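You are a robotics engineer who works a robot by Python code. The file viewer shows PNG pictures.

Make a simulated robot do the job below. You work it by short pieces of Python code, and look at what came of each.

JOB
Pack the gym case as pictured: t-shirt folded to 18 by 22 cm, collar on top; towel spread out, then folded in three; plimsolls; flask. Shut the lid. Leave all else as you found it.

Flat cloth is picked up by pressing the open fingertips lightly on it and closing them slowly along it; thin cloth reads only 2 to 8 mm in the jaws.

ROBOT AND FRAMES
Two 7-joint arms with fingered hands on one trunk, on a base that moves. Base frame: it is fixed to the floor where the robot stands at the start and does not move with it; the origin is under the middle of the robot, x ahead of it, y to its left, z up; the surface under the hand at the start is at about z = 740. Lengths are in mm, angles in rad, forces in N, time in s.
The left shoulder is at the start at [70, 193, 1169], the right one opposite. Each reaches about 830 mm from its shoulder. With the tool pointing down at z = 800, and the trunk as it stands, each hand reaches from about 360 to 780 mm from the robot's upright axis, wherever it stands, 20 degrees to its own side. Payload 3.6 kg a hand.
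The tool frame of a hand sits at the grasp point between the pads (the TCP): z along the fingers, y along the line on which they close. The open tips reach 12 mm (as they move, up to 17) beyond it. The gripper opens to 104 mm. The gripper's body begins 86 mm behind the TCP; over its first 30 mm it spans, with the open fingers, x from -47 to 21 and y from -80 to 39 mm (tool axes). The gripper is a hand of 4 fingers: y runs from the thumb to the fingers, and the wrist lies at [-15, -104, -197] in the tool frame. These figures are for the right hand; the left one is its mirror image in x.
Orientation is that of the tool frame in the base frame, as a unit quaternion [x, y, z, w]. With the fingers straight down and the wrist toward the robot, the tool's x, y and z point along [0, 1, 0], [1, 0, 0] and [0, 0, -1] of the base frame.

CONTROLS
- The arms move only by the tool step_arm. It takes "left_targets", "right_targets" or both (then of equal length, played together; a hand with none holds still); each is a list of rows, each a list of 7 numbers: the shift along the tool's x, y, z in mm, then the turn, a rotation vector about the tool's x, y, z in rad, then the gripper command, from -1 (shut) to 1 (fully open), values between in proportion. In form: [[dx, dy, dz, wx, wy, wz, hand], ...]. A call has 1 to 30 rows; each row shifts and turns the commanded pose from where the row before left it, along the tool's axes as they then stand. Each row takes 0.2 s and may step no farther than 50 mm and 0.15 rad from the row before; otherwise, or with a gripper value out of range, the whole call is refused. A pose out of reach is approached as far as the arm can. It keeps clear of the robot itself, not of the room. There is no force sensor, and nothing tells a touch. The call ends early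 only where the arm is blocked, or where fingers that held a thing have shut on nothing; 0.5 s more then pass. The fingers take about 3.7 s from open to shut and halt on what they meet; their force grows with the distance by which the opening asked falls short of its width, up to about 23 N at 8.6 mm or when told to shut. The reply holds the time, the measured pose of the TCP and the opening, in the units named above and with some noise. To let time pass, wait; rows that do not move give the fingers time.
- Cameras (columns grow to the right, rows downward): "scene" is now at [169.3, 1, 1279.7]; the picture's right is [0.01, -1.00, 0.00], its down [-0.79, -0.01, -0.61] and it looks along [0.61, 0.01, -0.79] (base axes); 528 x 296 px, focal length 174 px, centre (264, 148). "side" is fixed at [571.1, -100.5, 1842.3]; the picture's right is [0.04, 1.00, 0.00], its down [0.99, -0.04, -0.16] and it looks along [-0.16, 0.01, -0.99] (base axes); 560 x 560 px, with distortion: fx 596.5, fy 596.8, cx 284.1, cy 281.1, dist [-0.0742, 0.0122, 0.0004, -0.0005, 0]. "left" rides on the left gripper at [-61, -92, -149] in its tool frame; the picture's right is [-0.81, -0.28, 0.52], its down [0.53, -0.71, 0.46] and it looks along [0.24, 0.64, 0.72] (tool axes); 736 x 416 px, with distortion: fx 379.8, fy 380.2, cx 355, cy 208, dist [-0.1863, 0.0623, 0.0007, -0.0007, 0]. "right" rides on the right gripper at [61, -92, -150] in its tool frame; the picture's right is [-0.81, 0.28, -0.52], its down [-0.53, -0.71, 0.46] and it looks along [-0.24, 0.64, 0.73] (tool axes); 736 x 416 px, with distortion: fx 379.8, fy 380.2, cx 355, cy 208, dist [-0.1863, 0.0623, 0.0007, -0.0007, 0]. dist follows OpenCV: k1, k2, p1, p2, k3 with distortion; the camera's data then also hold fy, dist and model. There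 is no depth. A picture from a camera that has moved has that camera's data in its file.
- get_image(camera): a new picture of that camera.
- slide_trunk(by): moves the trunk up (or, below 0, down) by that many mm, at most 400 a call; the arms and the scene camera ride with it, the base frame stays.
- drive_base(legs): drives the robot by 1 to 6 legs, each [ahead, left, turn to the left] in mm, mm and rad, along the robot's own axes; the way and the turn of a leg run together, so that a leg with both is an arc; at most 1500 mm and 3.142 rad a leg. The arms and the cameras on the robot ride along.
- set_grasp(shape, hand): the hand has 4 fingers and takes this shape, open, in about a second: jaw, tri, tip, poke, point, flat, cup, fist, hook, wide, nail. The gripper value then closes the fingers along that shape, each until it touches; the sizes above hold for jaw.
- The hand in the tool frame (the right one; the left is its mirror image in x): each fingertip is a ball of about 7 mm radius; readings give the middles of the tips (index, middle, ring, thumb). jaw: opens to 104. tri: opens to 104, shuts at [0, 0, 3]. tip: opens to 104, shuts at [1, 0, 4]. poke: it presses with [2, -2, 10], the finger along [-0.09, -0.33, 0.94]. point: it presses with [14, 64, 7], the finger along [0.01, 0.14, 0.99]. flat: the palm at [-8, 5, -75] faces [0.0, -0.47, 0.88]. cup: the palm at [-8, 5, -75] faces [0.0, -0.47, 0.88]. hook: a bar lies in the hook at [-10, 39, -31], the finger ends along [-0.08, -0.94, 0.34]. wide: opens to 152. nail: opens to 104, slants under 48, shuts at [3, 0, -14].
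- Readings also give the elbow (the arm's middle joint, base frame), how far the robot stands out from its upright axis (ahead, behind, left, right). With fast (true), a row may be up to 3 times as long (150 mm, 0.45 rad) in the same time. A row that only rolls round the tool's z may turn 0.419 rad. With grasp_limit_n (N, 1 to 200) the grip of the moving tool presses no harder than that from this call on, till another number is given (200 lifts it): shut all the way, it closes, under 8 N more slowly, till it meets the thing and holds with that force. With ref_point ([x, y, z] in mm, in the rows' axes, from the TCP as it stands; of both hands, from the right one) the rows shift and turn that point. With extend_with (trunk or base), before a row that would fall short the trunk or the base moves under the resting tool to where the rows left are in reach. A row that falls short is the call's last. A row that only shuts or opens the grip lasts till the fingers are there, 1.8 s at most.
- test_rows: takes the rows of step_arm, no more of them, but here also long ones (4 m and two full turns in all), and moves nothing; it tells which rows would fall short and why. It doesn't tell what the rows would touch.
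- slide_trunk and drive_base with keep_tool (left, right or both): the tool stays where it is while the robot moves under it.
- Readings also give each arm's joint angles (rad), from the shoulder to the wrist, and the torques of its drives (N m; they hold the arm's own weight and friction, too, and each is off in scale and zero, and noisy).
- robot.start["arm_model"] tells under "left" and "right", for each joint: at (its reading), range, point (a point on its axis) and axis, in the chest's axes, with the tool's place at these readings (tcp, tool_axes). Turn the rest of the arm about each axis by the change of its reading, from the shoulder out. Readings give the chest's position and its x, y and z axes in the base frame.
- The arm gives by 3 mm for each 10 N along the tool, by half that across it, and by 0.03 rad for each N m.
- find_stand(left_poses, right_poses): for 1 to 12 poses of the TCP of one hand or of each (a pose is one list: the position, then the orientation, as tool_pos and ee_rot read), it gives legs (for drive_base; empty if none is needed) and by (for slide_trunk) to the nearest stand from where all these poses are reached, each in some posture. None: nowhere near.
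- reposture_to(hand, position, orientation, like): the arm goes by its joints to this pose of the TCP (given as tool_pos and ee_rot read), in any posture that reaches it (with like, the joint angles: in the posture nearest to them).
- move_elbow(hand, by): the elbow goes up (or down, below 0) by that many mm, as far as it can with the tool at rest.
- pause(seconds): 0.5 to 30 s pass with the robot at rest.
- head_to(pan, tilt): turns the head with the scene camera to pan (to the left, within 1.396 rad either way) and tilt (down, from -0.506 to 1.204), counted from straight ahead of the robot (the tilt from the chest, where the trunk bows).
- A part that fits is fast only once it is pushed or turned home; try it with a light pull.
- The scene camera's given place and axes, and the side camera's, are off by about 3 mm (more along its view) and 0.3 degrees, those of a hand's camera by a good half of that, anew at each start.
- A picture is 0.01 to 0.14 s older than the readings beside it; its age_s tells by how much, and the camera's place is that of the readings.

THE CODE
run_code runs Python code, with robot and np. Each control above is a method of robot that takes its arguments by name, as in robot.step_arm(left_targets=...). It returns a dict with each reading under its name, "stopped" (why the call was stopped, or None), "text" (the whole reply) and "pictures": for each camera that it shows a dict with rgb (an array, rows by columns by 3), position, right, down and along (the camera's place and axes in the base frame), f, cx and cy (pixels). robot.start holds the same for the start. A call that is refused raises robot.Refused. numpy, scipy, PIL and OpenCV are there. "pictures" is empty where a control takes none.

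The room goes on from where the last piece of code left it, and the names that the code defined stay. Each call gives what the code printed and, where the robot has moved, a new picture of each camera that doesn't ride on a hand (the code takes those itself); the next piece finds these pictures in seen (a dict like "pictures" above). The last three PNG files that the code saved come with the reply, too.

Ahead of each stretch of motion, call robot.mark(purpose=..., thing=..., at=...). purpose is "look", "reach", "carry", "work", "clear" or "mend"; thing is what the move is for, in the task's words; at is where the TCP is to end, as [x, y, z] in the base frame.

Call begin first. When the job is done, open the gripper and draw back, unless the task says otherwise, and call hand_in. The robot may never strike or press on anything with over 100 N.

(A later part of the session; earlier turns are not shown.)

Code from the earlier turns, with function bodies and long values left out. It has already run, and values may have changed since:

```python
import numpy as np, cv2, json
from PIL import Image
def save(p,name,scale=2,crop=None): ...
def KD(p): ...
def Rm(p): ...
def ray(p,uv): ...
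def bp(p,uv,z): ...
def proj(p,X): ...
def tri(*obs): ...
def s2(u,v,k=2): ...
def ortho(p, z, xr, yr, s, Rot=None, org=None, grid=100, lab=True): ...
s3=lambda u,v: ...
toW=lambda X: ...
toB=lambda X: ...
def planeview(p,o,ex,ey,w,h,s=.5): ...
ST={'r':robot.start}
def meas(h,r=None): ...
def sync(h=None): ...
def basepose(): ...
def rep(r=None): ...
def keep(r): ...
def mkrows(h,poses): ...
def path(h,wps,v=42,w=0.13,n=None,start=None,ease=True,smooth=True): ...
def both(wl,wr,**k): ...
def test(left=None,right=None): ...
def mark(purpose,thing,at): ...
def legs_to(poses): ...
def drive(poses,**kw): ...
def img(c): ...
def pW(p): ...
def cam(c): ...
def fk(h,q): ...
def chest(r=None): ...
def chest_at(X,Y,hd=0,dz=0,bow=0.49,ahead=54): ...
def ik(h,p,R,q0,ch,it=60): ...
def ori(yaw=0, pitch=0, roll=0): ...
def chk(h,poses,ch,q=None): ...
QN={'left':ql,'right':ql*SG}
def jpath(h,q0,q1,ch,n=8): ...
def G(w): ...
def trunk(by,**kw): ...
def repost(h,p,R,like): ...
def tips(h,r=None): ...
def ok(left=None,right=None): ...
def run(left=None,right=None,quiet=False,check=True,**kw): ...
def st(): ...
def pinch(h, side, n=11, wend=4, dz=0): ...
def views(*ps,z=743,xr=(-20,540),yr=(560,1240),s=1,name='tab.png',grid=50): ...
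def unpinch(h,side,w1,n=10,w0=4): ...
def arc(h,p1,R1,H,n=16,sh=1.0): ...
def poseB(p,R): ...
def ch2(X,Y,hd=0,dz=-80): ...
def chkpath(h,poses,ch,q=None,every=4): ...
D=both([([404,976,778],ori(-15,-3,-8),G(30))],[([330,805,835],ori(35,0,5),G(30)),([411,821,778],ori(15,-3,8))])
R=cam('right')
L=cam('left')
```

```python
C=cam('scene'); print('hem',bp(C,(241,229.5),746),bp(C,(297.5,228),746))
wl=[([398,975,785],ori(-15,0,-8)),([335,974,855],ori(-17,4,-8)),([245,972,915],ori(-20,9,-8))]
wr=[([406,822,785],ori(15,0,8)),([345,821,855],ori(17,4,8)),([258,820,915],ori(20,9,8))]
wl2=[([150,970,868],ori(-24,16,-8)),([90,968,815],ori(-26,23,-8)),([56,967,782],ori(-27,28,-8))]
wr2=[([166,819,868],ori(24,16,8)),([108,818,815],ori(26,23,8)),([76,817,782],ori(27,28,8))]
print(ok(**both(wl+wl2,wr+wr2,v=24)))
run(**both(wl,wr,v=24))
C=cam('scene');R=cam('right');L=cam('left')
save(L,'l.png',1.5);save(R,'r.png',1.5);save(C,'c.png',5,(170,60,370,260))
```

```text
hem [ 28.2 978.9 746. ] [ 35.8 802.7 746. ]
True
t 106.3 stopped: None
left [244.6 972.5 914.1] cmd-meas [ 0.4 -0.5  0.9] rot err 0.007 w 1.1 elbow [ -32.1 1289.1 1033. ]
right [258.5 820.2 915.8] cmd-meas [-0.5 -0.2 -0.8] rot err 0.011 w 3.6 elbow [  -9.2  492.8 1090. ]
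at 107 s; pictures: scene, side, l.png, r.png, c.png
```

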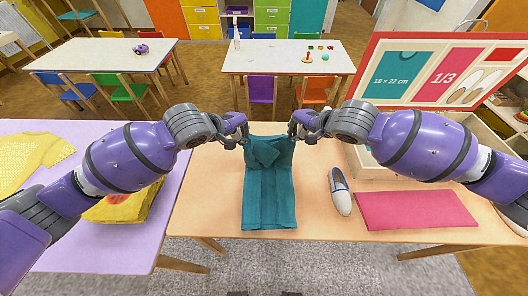

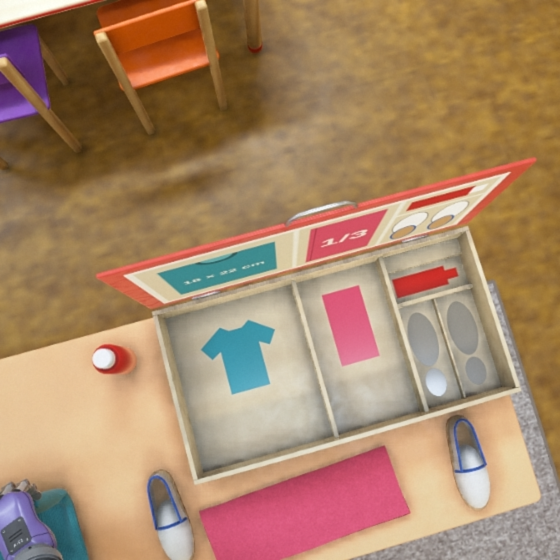

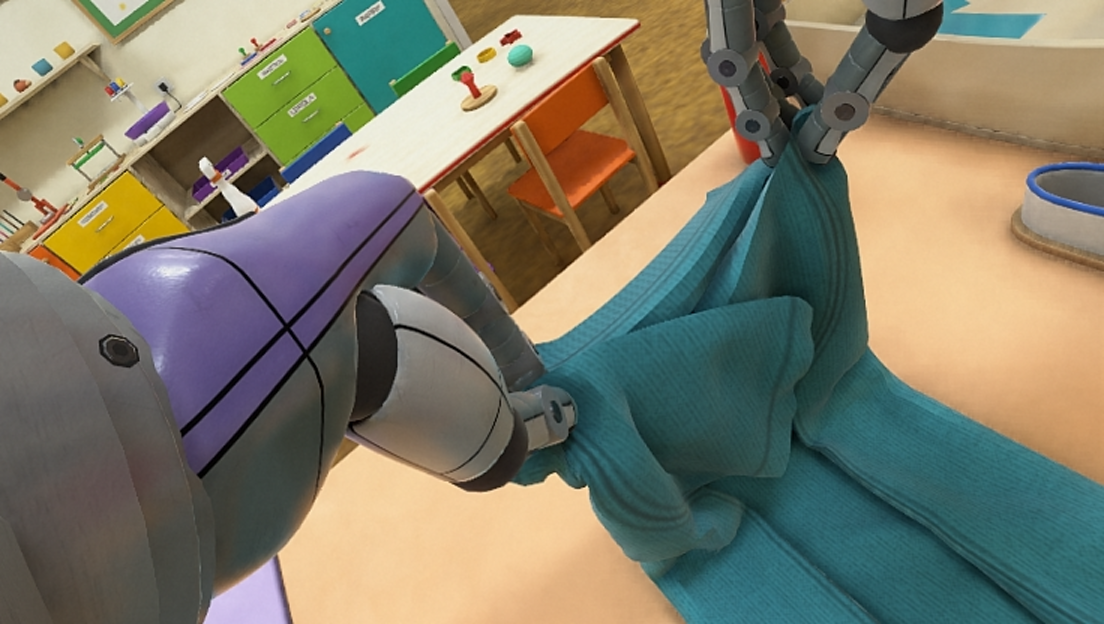

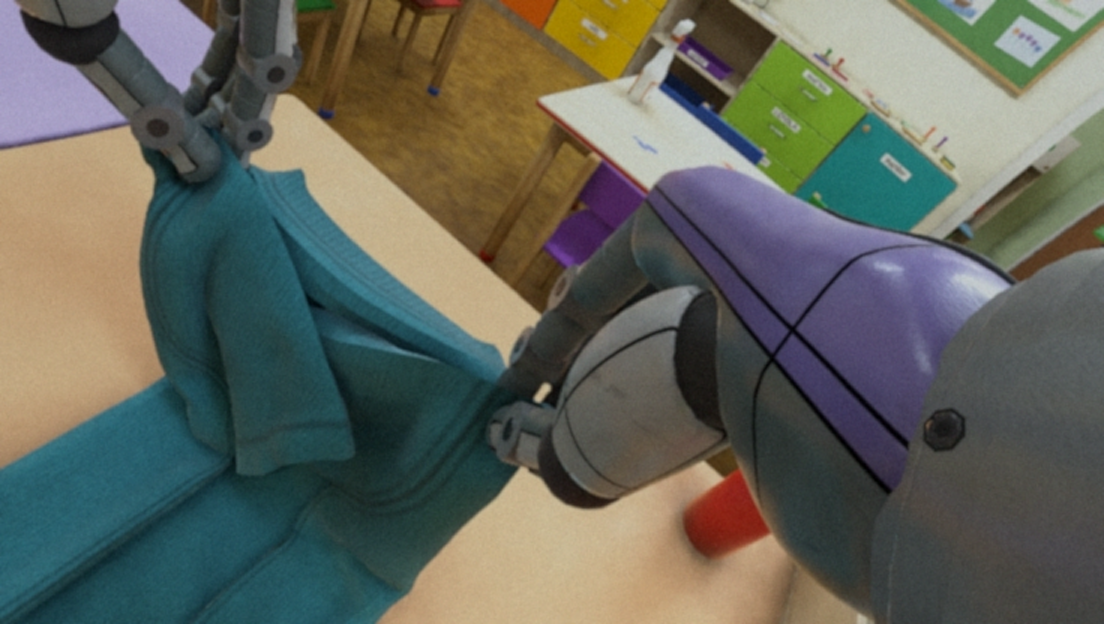

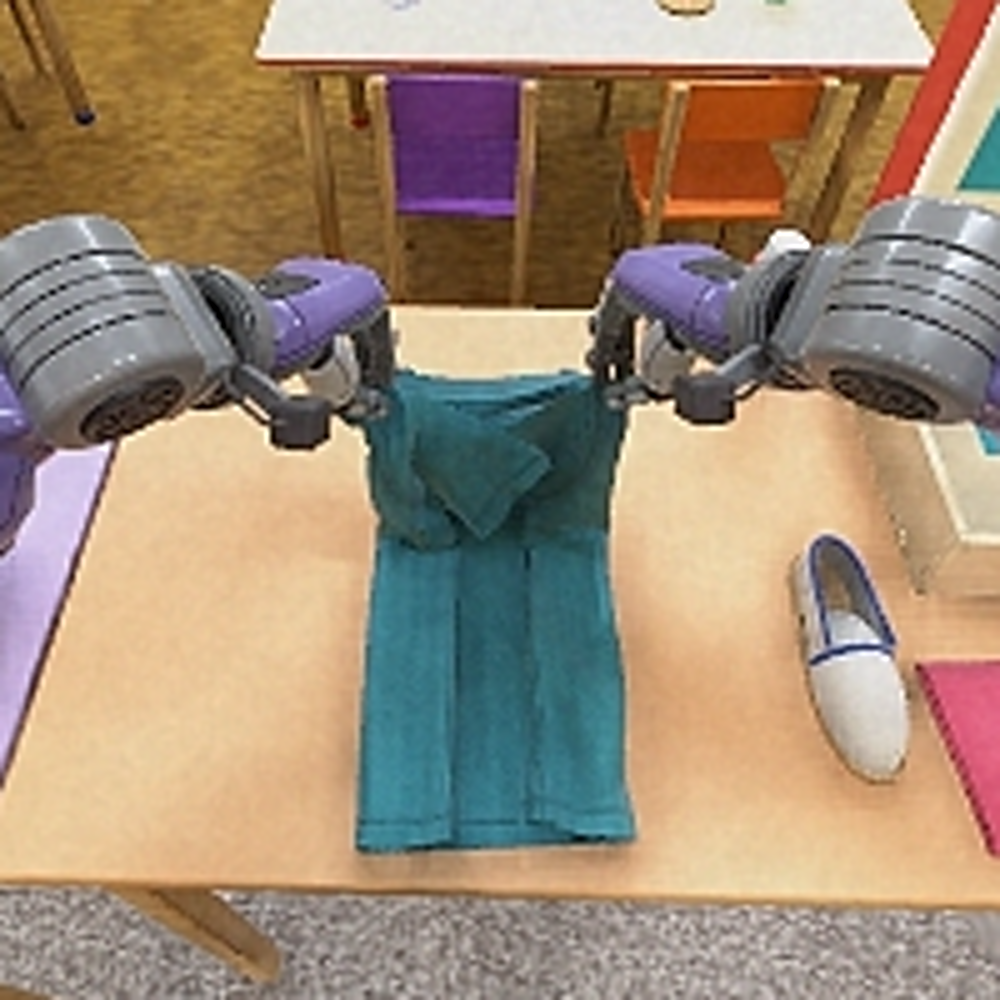

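```python
run(**both(wl2,wr2,v=26))
C=cam('scene');R=cam('right');L=cam('left')
save(L,'l.png',1.5);save(R,'r.png',1.5);views(C,z=760,xr=(-80,320),yr=(720,1080),s=.45)
```

```text
t 111.1 stopped: None
left [ 55.9 966.3 781. ] cmd-meas [0.1 0.7 1. ] rot err 0.006 w 0.7 elbow [-260.3 1301.7  991. ]
right [ 76.7 816.5 781.6] cmd-meas [-0.7  0.5  0.4] rot err 0.005 w 3.6 elbow [-187.9  463.7 1026. ]
at 111 s; pictures: scene, side, l.png, r.png, tab.png
```

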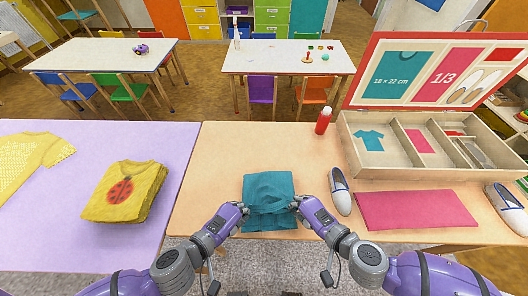

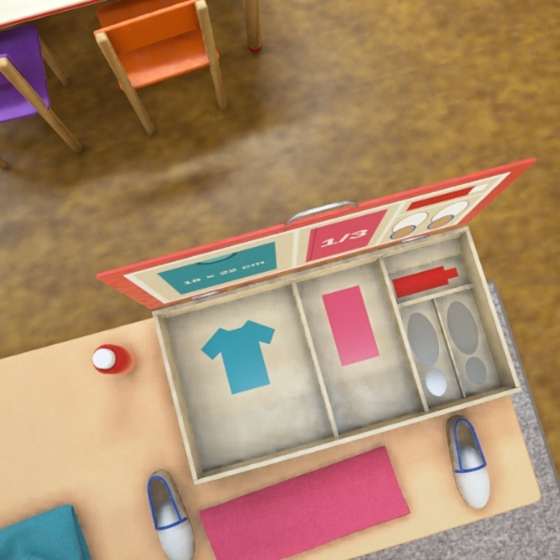

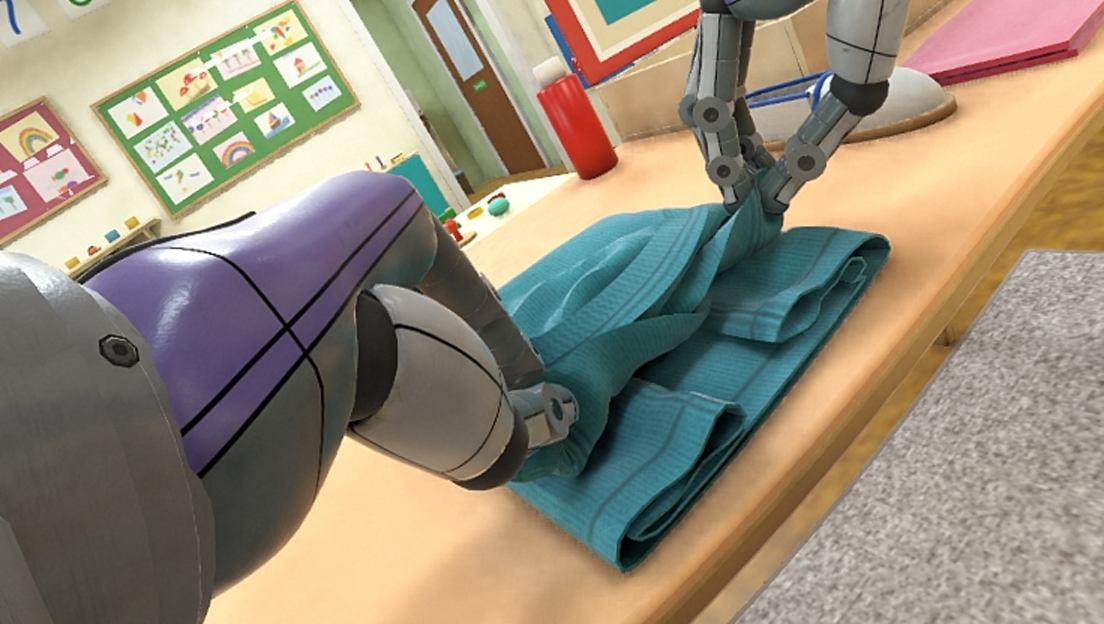

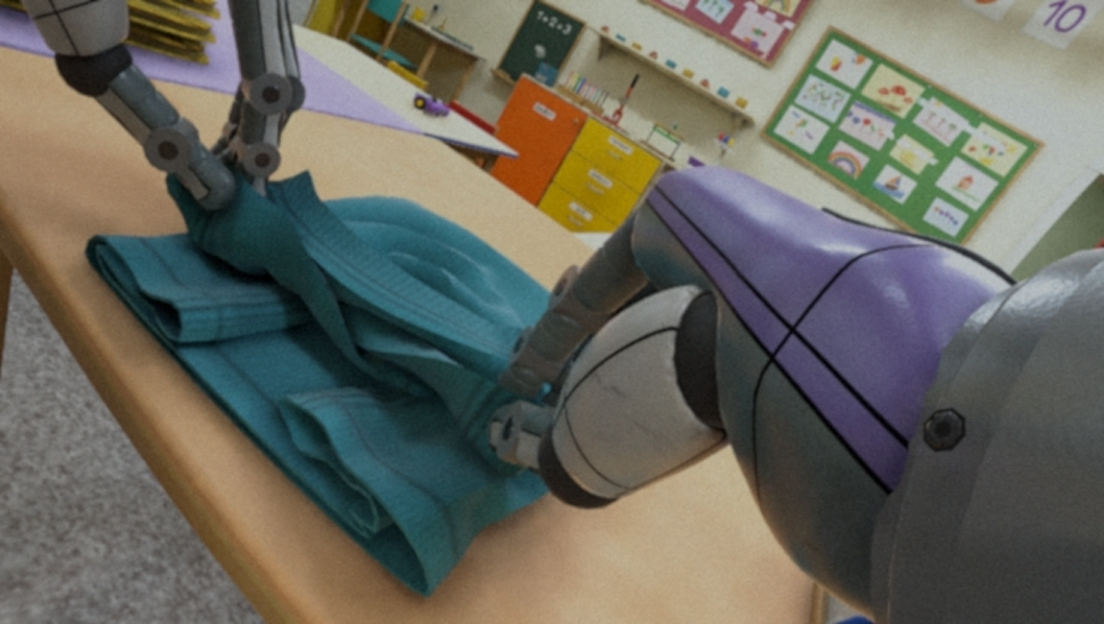

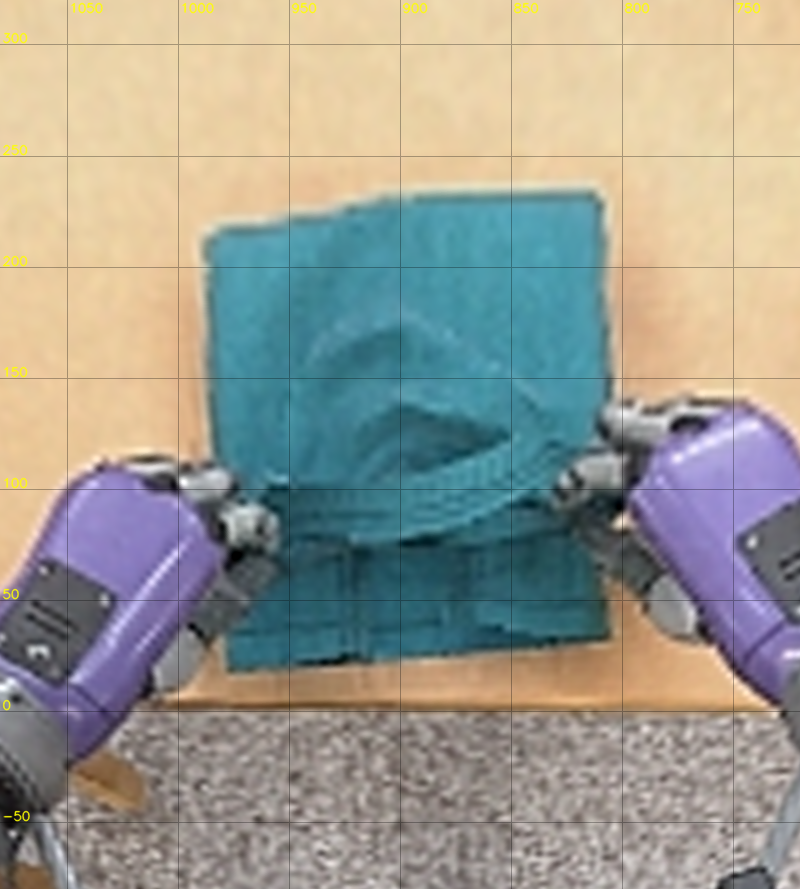

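```python
mark('clear','t-shirt, folded in half',[0,893,830])
def seq(h,*segs):
    out=[]
    for wps,kw in segs:
        out+=path(h,wps,start=out[-1] if out else None,**kw)
    return out
lp=seq('left',([([58,965,785],ori(-27,18,-8),G(30))],dict(n=6,ease=False)),
       ([([35,958,783],ori(-27,8,-6)),([-4,955,779],ori(-27,6,-6))],dict(n=6,ease=False)),
       ([([-10,957,800],),([-10,985,830],ori(-35,6,-6))],dict(n=5)))
rp=seq('right',([([78,818,785],ori(27,18,8),G(30))],dict(n=6,ease=False)),
       ([([52,830,783],ori(27,8,6)),([12,834,779],ori(27,6,6))],dict(n=6,ease=False)),
       ([([6,832,800],),([10,810,830],ori(30,6,6))],dict(n=5)))
run(left=lp,right=rp)
C=cam('scene');R=cam('right');L=cam('left')
save(L,'l.png',1.5);save(R,'r.png',1.5);views(C,z=760,xr=(-80,320),yr=(720,1080),s=.45)
```

```text
left hand would fall short: row 16, 17 (row 16: joint 4 at its end (1 is at the shoulder); short by 10.0 mm and 0.017 rad; the last pose is in reach with the trunk moved by 50.0 mm; with extend_with the robot looks for a place from which the rows are in reach)
right hand would fall short: row 16, 17 (row 16: joint 4 at its end (1 is at the shoulder); short by 4.0 mm and 0.0 rad; the last pose is in reach with the trunk moved by 50.0 mm; with extend_with the robot looks for a place from which the rows are in reach)
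left fingertips at the last pose, as now bent (base frame): [[1045.0, -592.0, 825.0], [1051.0, -607.0, 827.0], [1043.0, -623.0, 826.0], [1056.0, -593.0, 830.0]]
right fingertips at the last pose, as now bent (base frame): [[991.0, -445.0, 827.0], [981.0, -431.0, 825.0], [973.0, -415.0, 827.0], [998.0, -432.0, 828.0]]
Traceback (most recent call last):
  File "code43", line 14, in <module>
    run(left=lp,right=rp)
    ~~~^^^^^^^^^^^^^^^^^^
  File "code14", line 21, in run
    if check: assert ok(left,right),'not in reach'
                     ~~^^^^^^^^^^^^
AssertionError: not in reach
at 111 s; pictures: scene, side
```

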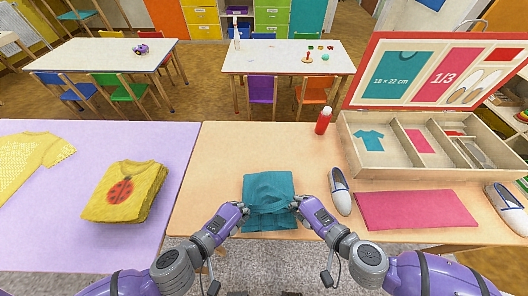

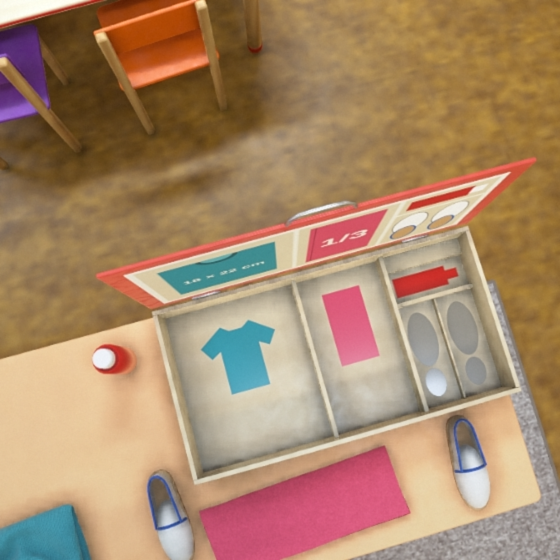

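```python
lp=seq('left',([([58,965,785],ori(-27,18,-8),G(30))],dict(n=6,ease=False)),
       ([([35,958,783],ori(-27,8,-6)),([-4,955,779],ori(-27,6,-6))],dict(n=6,ease=False)),
       ([([-8,960,802],),([45,1040,825],ori(-45,6,-6))],dict(n=6)))
rp=seq('right',([([78,818,785],ori(27,18,8),G(30))],dict(n=6,ease=False)),
       ([([52,830,783],ori(27,8,6)),([12,834,779],ori(27,6,6))],dict(n=6,ease=False)),
       ([([8,830,802],),([70,790,835],ori(25,6,6))],dict(n=6)))
run(left=lp,right=rp)
C=cam('scene');R=cam('right');L=cam('left')
save(L,'l.png',1.5);save(R,'r.png',1.5);views(C,z=760,xr=(-80,320),yr=(720,1080),s=.45)
```

```text
t 115.5 stopped: None
left [  44.7 1039.7  823.7] cmd-meas [0.3 0.3 1.3] rot err 0.006 w 29.9 elbow [-156.6 1386.9 1107. ]
right [ 71.  789.8 835.4] cmd-meas [-1.   0.2 -0.4] rot err 0.003 w 28.4 elbow [-124.7  440.3 1076. ]
at 115 s; pictures: scene, side, l.png, r.png, tab.png
```

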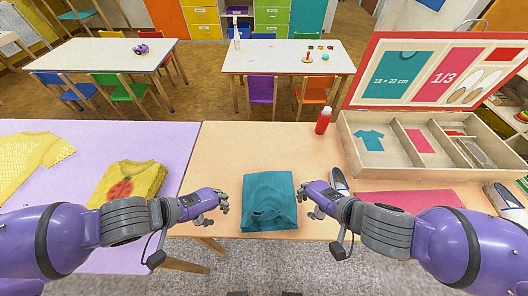

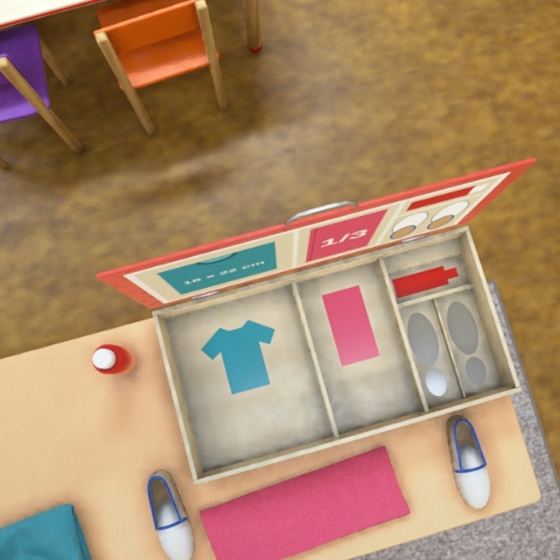

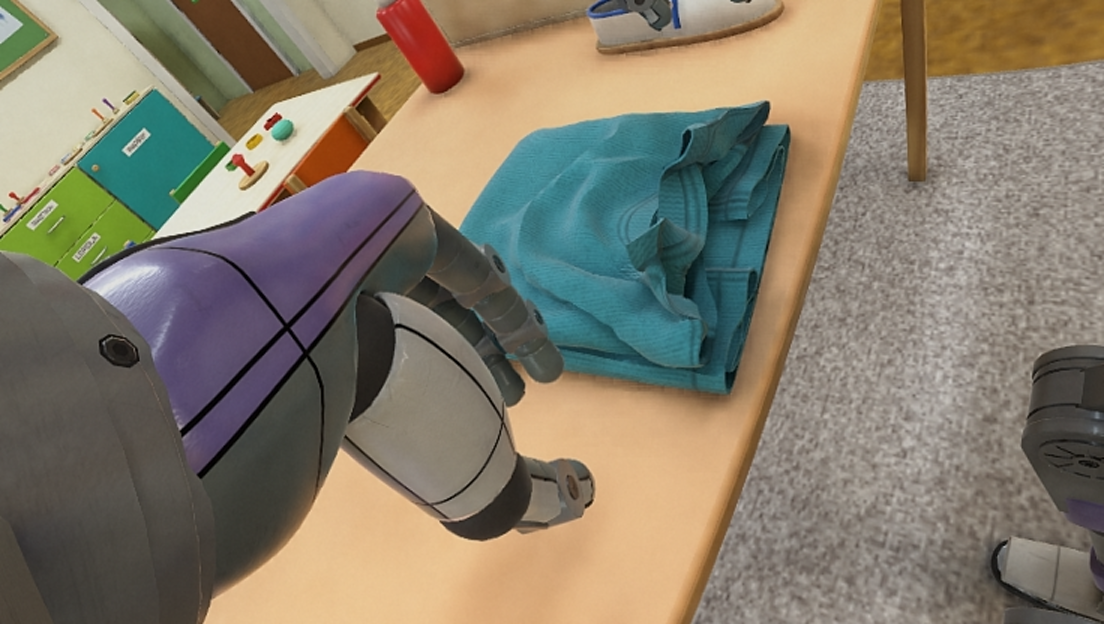

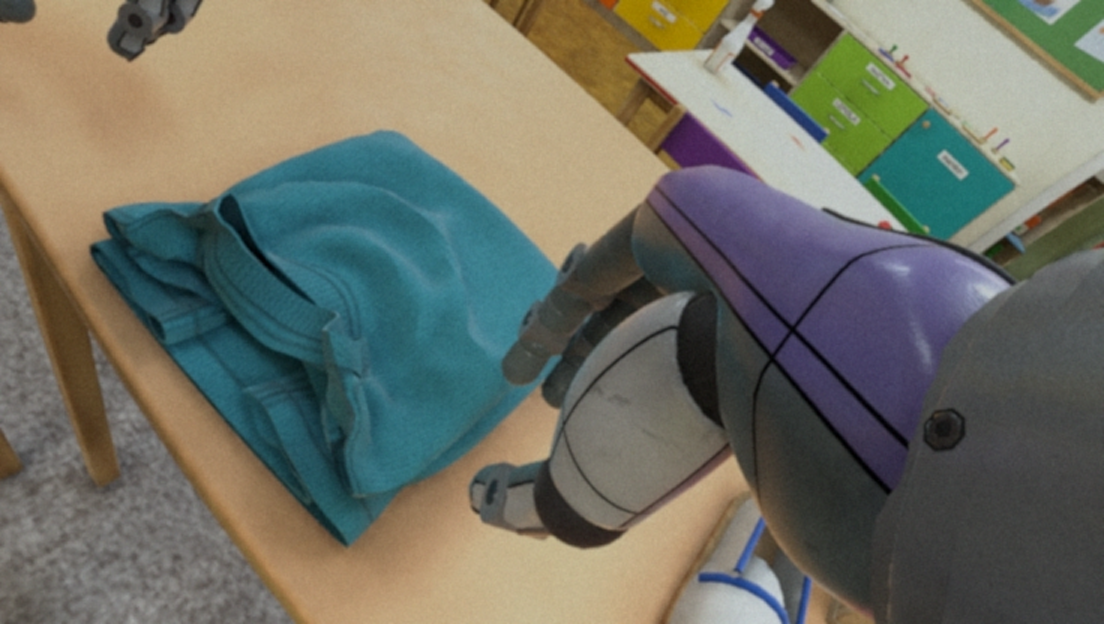

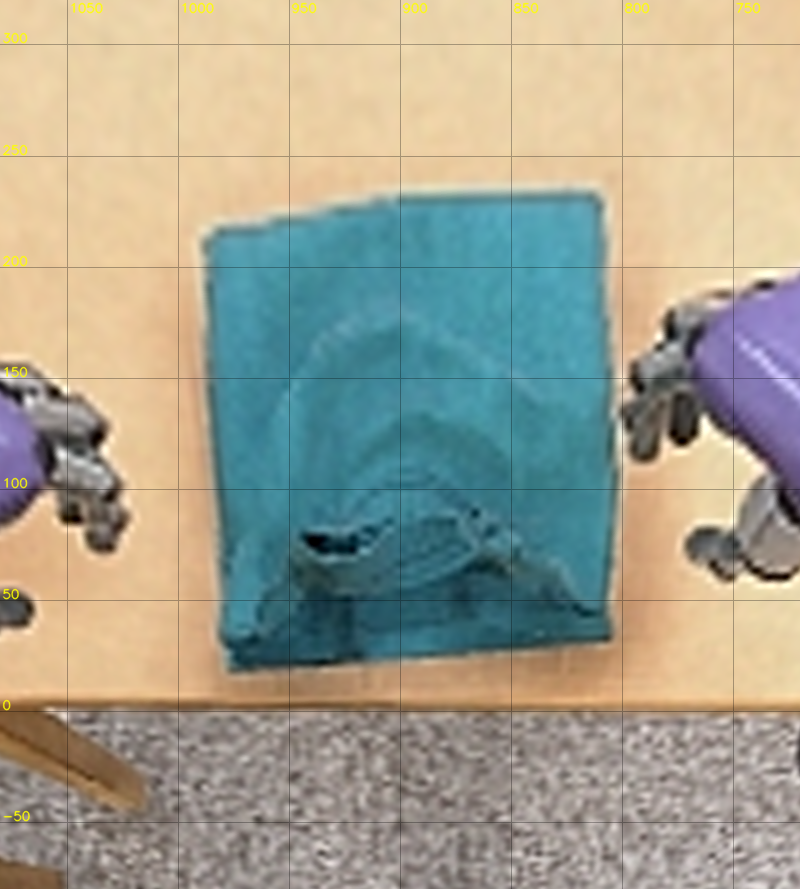

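```python
from scipy.optimize import minimize_scalar
def trailer(hitch,th0,back=(-188,12),half=89):
    gx,gy=np.meshgrid(np.linspace(back[0],back[1],13),np.linspace(-half,half,11)); pts=np.c_[gx.ravel(),gy.ravel()]
    t=th0; T=[t]
    for a,b in zip(hitch[:-1],hitch[1:]):
        d=(b-a)/5
        for k in range(5):
            Rz=np.array([[np.cos(t),-np.sin(t)],[np.sin(t),np.cos(t)]]); r=pts@Rz.T
            f=lambda w:np.hypot(d[0]-w*r[:,1],d[1]+w*r[:,0]).sum()
            t+=minimize_scalar(f,bounds=(-.2,.2),method='bounded',options=dict(xatol=1e-6)).x
        T.append(t)
    return np.array(T)
from scipy.interpolate import CubicSpline
K=np.array([[214,897],[290,880],[352,895],[350,960],[290,1020],[210,1035],[135,1005],[88,945],[72,885],[62,850.]])
s=np.r_[0,np.cumsum(np.linalg.norm(np.diff(K,axis=0),axis=1))]
H=CubicSpline(s,K)(np.linspace(0,s[-1],30)); T=np.degrees(trailer(H,np.radians(3)))
print(s[-1]); print(np.c_[H,T].round())
```

```text
628.4360186870842
[[ 214.  897.    3.]
 [ 228.  893.    1.]
 [ 249.  887.   -2.]
 [ 274.  882.   -3.]
 [ 301.  879.   -4.]
 [ 325.  881.   -2.]
 [ 345.  888.    1.]
 [ 356.  903.    6.]
 [ 359.  924.   14.]
 [ 354.  948.   22.]
 [ 345.  970.   30.]
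 [ 333.  988.   38.]
 [ 317. 1003.   45.]
 [ 299. 1015.   53.]
 [ 279. 1025.   60.]
 [ 258. 1031.   68.]
 [ 236. 1035.   75.]
 [ 215. 1035.   83.]
 [ 193. 1032.   90.]
 [ 172. 1026.   98.]
 [ 152. 1016.  105.]
 [ 134. 1004.  113.]
 [ 118.  989.  120.]
 [ 103.  973.  127.]
 [  92.  954.  135.]
 [  84.  934.  142.]
 [  78.  913.  149.]
 [  73.  892.  157.]
 [  69.  871.  164.]
 [  62.  850.  172.]]
at 115 s; pictures: none, as the robot has not moved
```

```python
mark('reach','t-shirt, middle of the fold (to turn the collar to the hinge side)',[214,897,754])
D=both([([110,1130,870],),([150,1215,900],ori(-45,0,0))],[([170,865,840],ori(10,-2,2)),([214,897,800],ori(3,-6,0),G(31)),([214,897,778],)])
run(**D,quiet=True)
run(right=path('right',[([214,897,752.5],)],v=8),quiet=True); st()
run(right=pinch('right',-1,n=8)); st()
C=cam('scene');R=cam('right');L=cam('left')
save(L,'l.png',1.5);save(R,'r.png',1.5)
```

```text
left tips [[-6.7, 21.7, 4.1], [11.1, 22.5, 3.8], [28.6, 23.4, 0.2], [-0.1, -23.8, 2.8]] 
  W [[160.1, 1194.5, 895.3], [173.2, 1206.5, 895.6], [186.2, 1218.2, 899.2], [132.6, 1231.3, 896.4]] tau [6.07, 9.0, 7.54, -0.02, -0.11, 0.39, -0.03]
right tips [[5.9, 21.3, 3.7], [-10.6, 21.2, 3.5], [-27.2, 22.7, -0.3], [-0.3, -24.7, 2.3]] 
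  W [[236.5, 903.6, 747.9], [237.3, 887.1, 748.1], [240.0, 870.6, 751.8], [191.2, 895.1, 753.8]] tau [10.26, 0.86, 3.62, 3.48, -0.26, 0.17, -0.04]
t 121.6 stopped: None
left [ 149.7 1214.5  899.1] cmd-meas [0.3 0.5 0.9] rot err 0.005 w 29.9 elbow [-163.1 1406.9 1197. ]
right [202.3 896.1 752.9] cmd-meas [-1.8  0.2 -0.4] rot err 0.007 w 8.3 elbow [ -9.7 619.4 982. ]
left tips [[-6.7, 21.7, 4.1], [11.1, 22.5, 3.8], [28.6, 23.4, 0.2], [-0.1, -23.8, 2.8]] 
  W [[160.2, 1194.4, 895.1], [173.4, 1206.4, 895.4], [186.4, 1218.1, 899.0], [132.8, 1231.3, 896.2]] tau [6.81, 9.18, 7.35, 0.28, -0.12, 0.39, 0.03]
right tips [[6.8, 12.0, 4.9], [-10.9, 10.4, 3.6], [-27.2, 8.1, 0.8], [1.1, -3.5, 0.4]] 
  W [[213.4, 903.5, 746.8], [212.8, 885.7, 748.3], [211.7, 869.4, 751.4], [198.7, 897.1, 752.8]] tau [11.22, -0.51, 3.84, 4.16, -0.34, 0.23, 0.03]
at 122 s; pictures: scene, side, l.png, r.png
```

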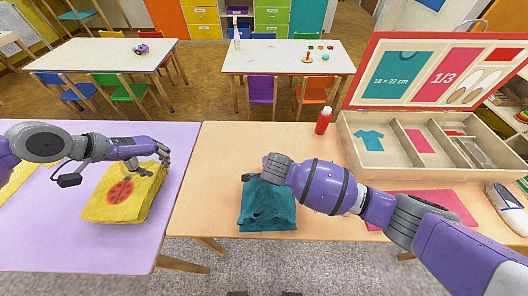

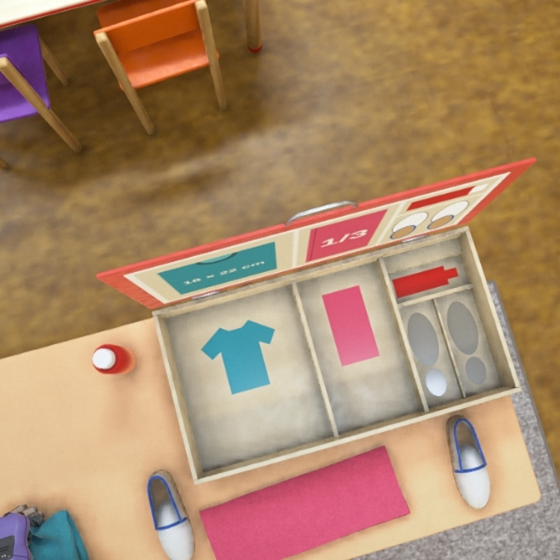

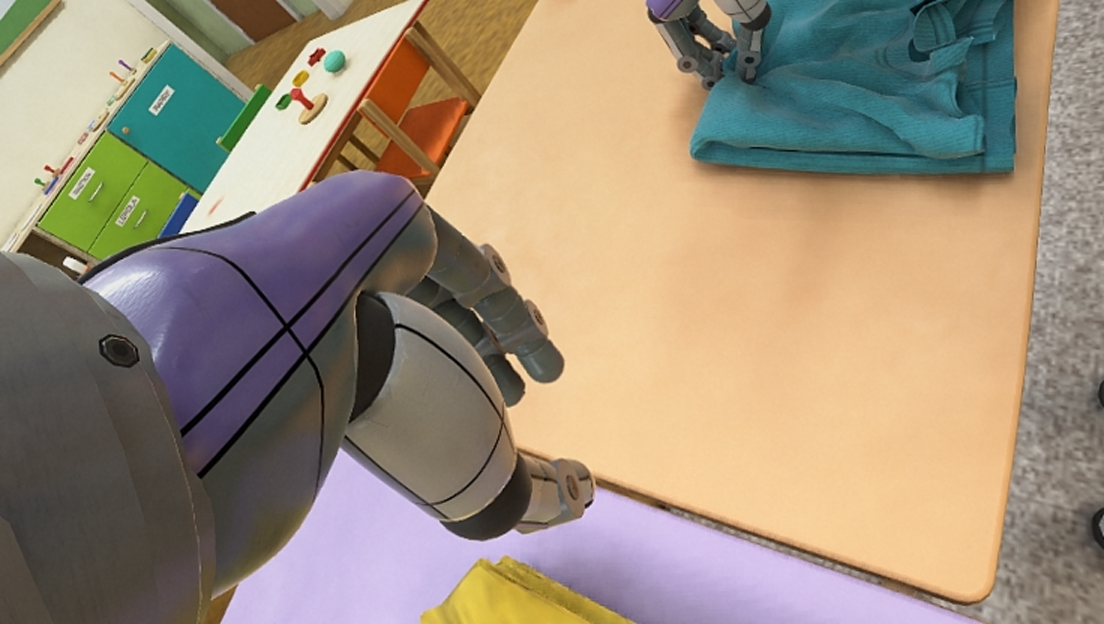

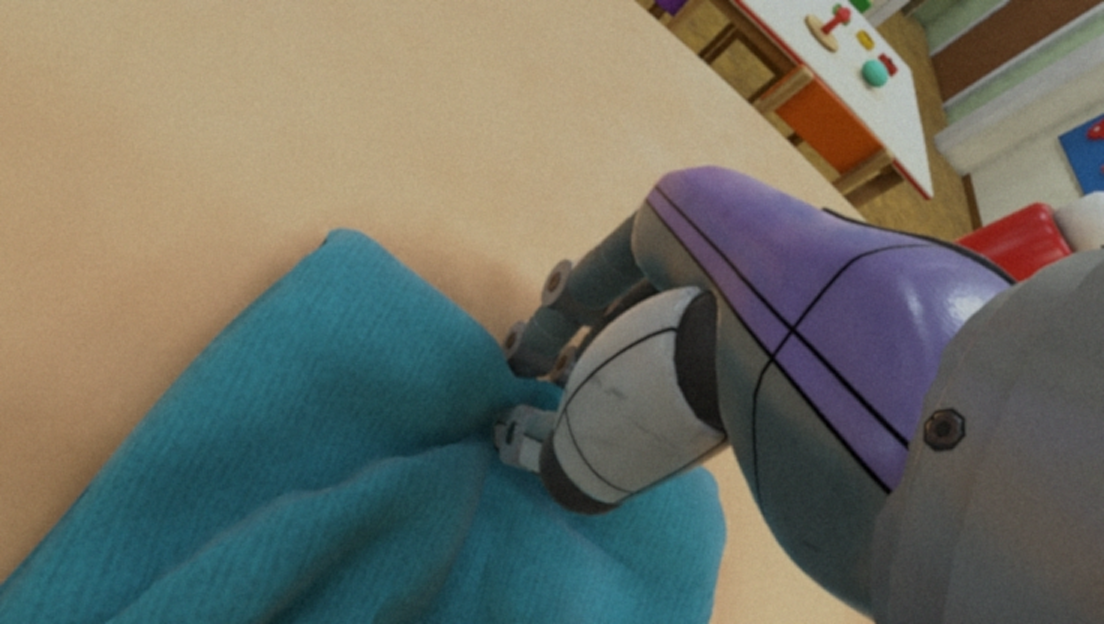

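```python
K=np.array([[201,896],[280,882],[345,897],[346,960],[290,1018],[210,1033],[140,1005],[98,948],[84,888],[80,835.]])
s=np.r_[0,np.cumsum(np.linalg.norm(np.diff(K,axis=0),axis=1))]
cs=CubicSpline(s,K); dense=cs(np.linspace(0,s[-1],400)); sd=np.r_[0,np.cumsum(np.linalg.norm(np.diff(dense,axis=0),axis=1))]
H=np.c_[[np.interp(np.linspace(0,sd[-1],36),sd,dense[:,k]) for k in (0,1)]].T
T=np.degrees(trailer(H,np.radians(3),back=(-177,25))); print(T.round())
TP=[(np.array([H[i,0],H[i,1],763.]),ori(T[i],-3,0),-1) for i in range(1,len(H))]
TP=[(np.array([201,896,761.]),ori(3,-5,0),-1)]+TP
print(ok(right=TP))
mark('carry','t-shirt: turn the bundle so that the collar points to the hinge side',[80,835,763])
run(right=TP[:19]); print(ST['r']['right_joint angles'])
C=cam('scene');R=cam('right');L=cam('left')
save(L,'l.png',1.5);save(R,'r.png',1.5);views(C,z=760,xr=(-20,500),yr=(650,1200),s=.6)
```

```text
[  3.   1.  -1.  -2.  -3.  -3.  -3.  -1.   3.   9.  16.  22.  29.  35.
  42.  48.  55.  61.  68.  74.  81.  87.  93. 100. 106. 113. 119. 125.
 132. 138. 144. 150. 157. 163. 170. 176.]
True
t 126.5 stopped: None
left [ 149.8 1214.5  899.1] cmd-meas [0.2 0.5 0.9] rot err 0.005 w 29.9 elbow [-163.1 1406.9 1197. ]
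right [ 259.9 1029.   761.8] cmd-meas [-0.9  0.4  1.2] rot err 0.010 w 2.2 elbow [  57.8  720.4 1032. ]
[1.318, 0.063, -1.321, 1.047, 1.058, -0.827, -0.291]
at 127 s; pictures: scene, side, l.png, r.png, tab.png
```

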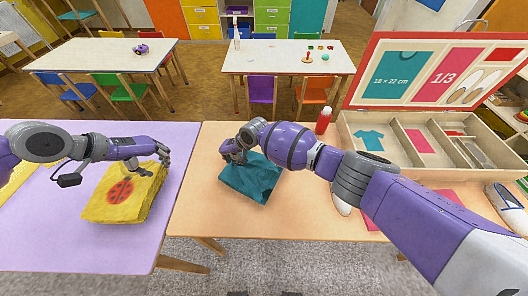

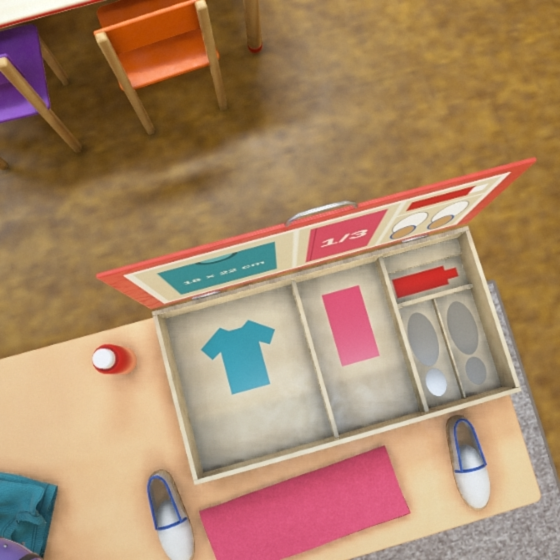

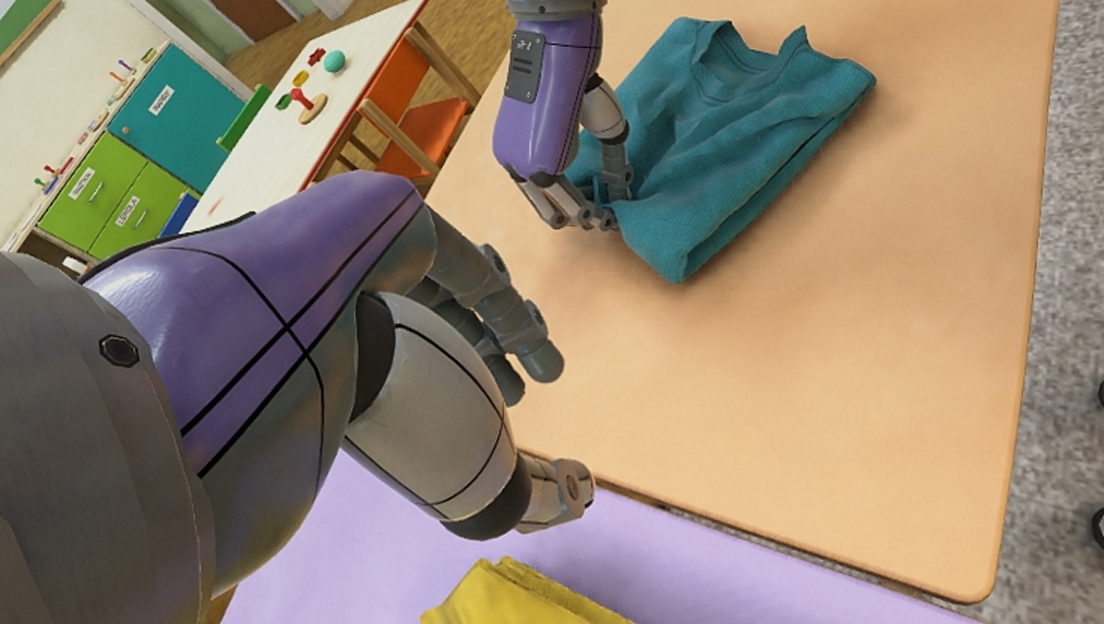

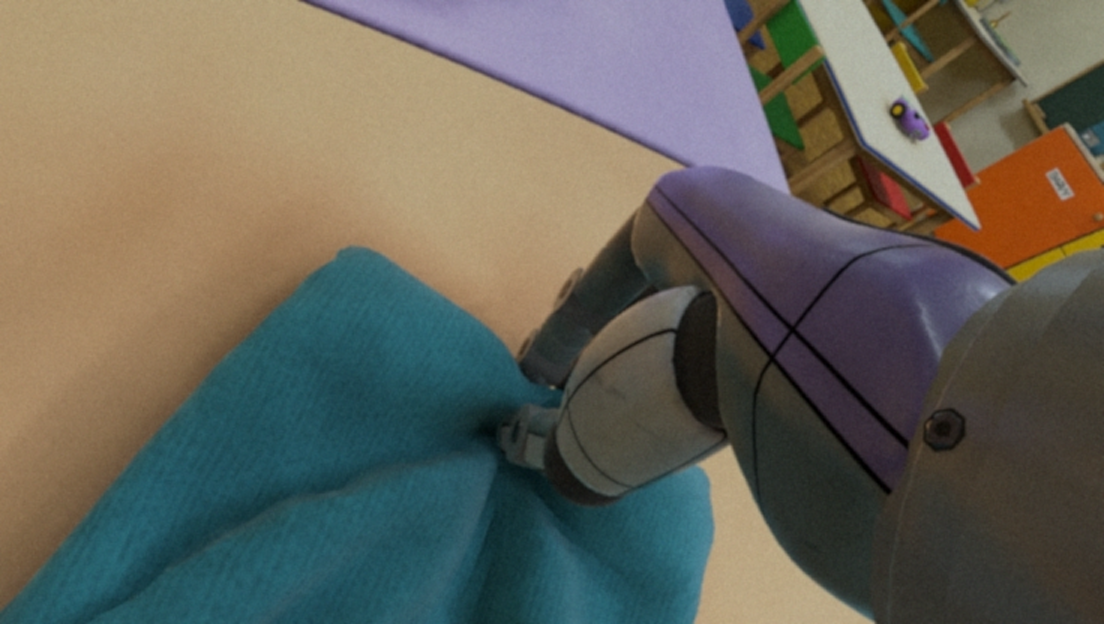

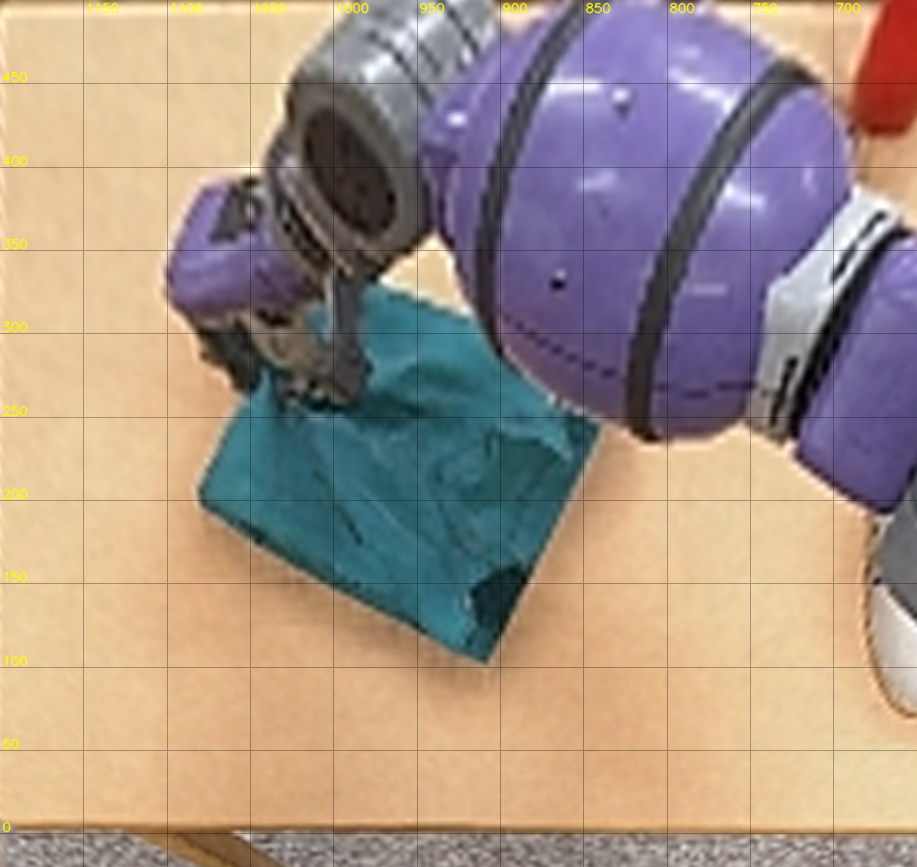

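```python
TP2=TP[19:]+[(np.array([80,820,763.]),ori(180,-3,0),-1)]
run(right=TP2); print(ST['r']['right_joint angles'])
C=cam('scene');R=cam('right');L=cam('left')
save(L,'l.png',1.5);save(R,'r.png',1.5);views(C,L,z=755,xr=(-20,400),yr=(650,1050),s=.5)
```

```text
t 130.8 stopped: None
left [ 149.6 1214.6  898.9] cmd-meas [0.4 0.4 1.1] rot err 0.005 w 29.9 elbow [-163.1 1406.9 1196. ]
right [ 81.7 819.2 762.8] cmd-meas [-1.7  0.8  0.2] rot err 0.008 w 1.8 elbow [  47.3  591.3 1058. ]
[1.396, 0.489, -1.592, 1.587, 1.571, -1.55, -2.04]
at 131 s; pictures: scene, side, l.png, r.png, tab.png
```

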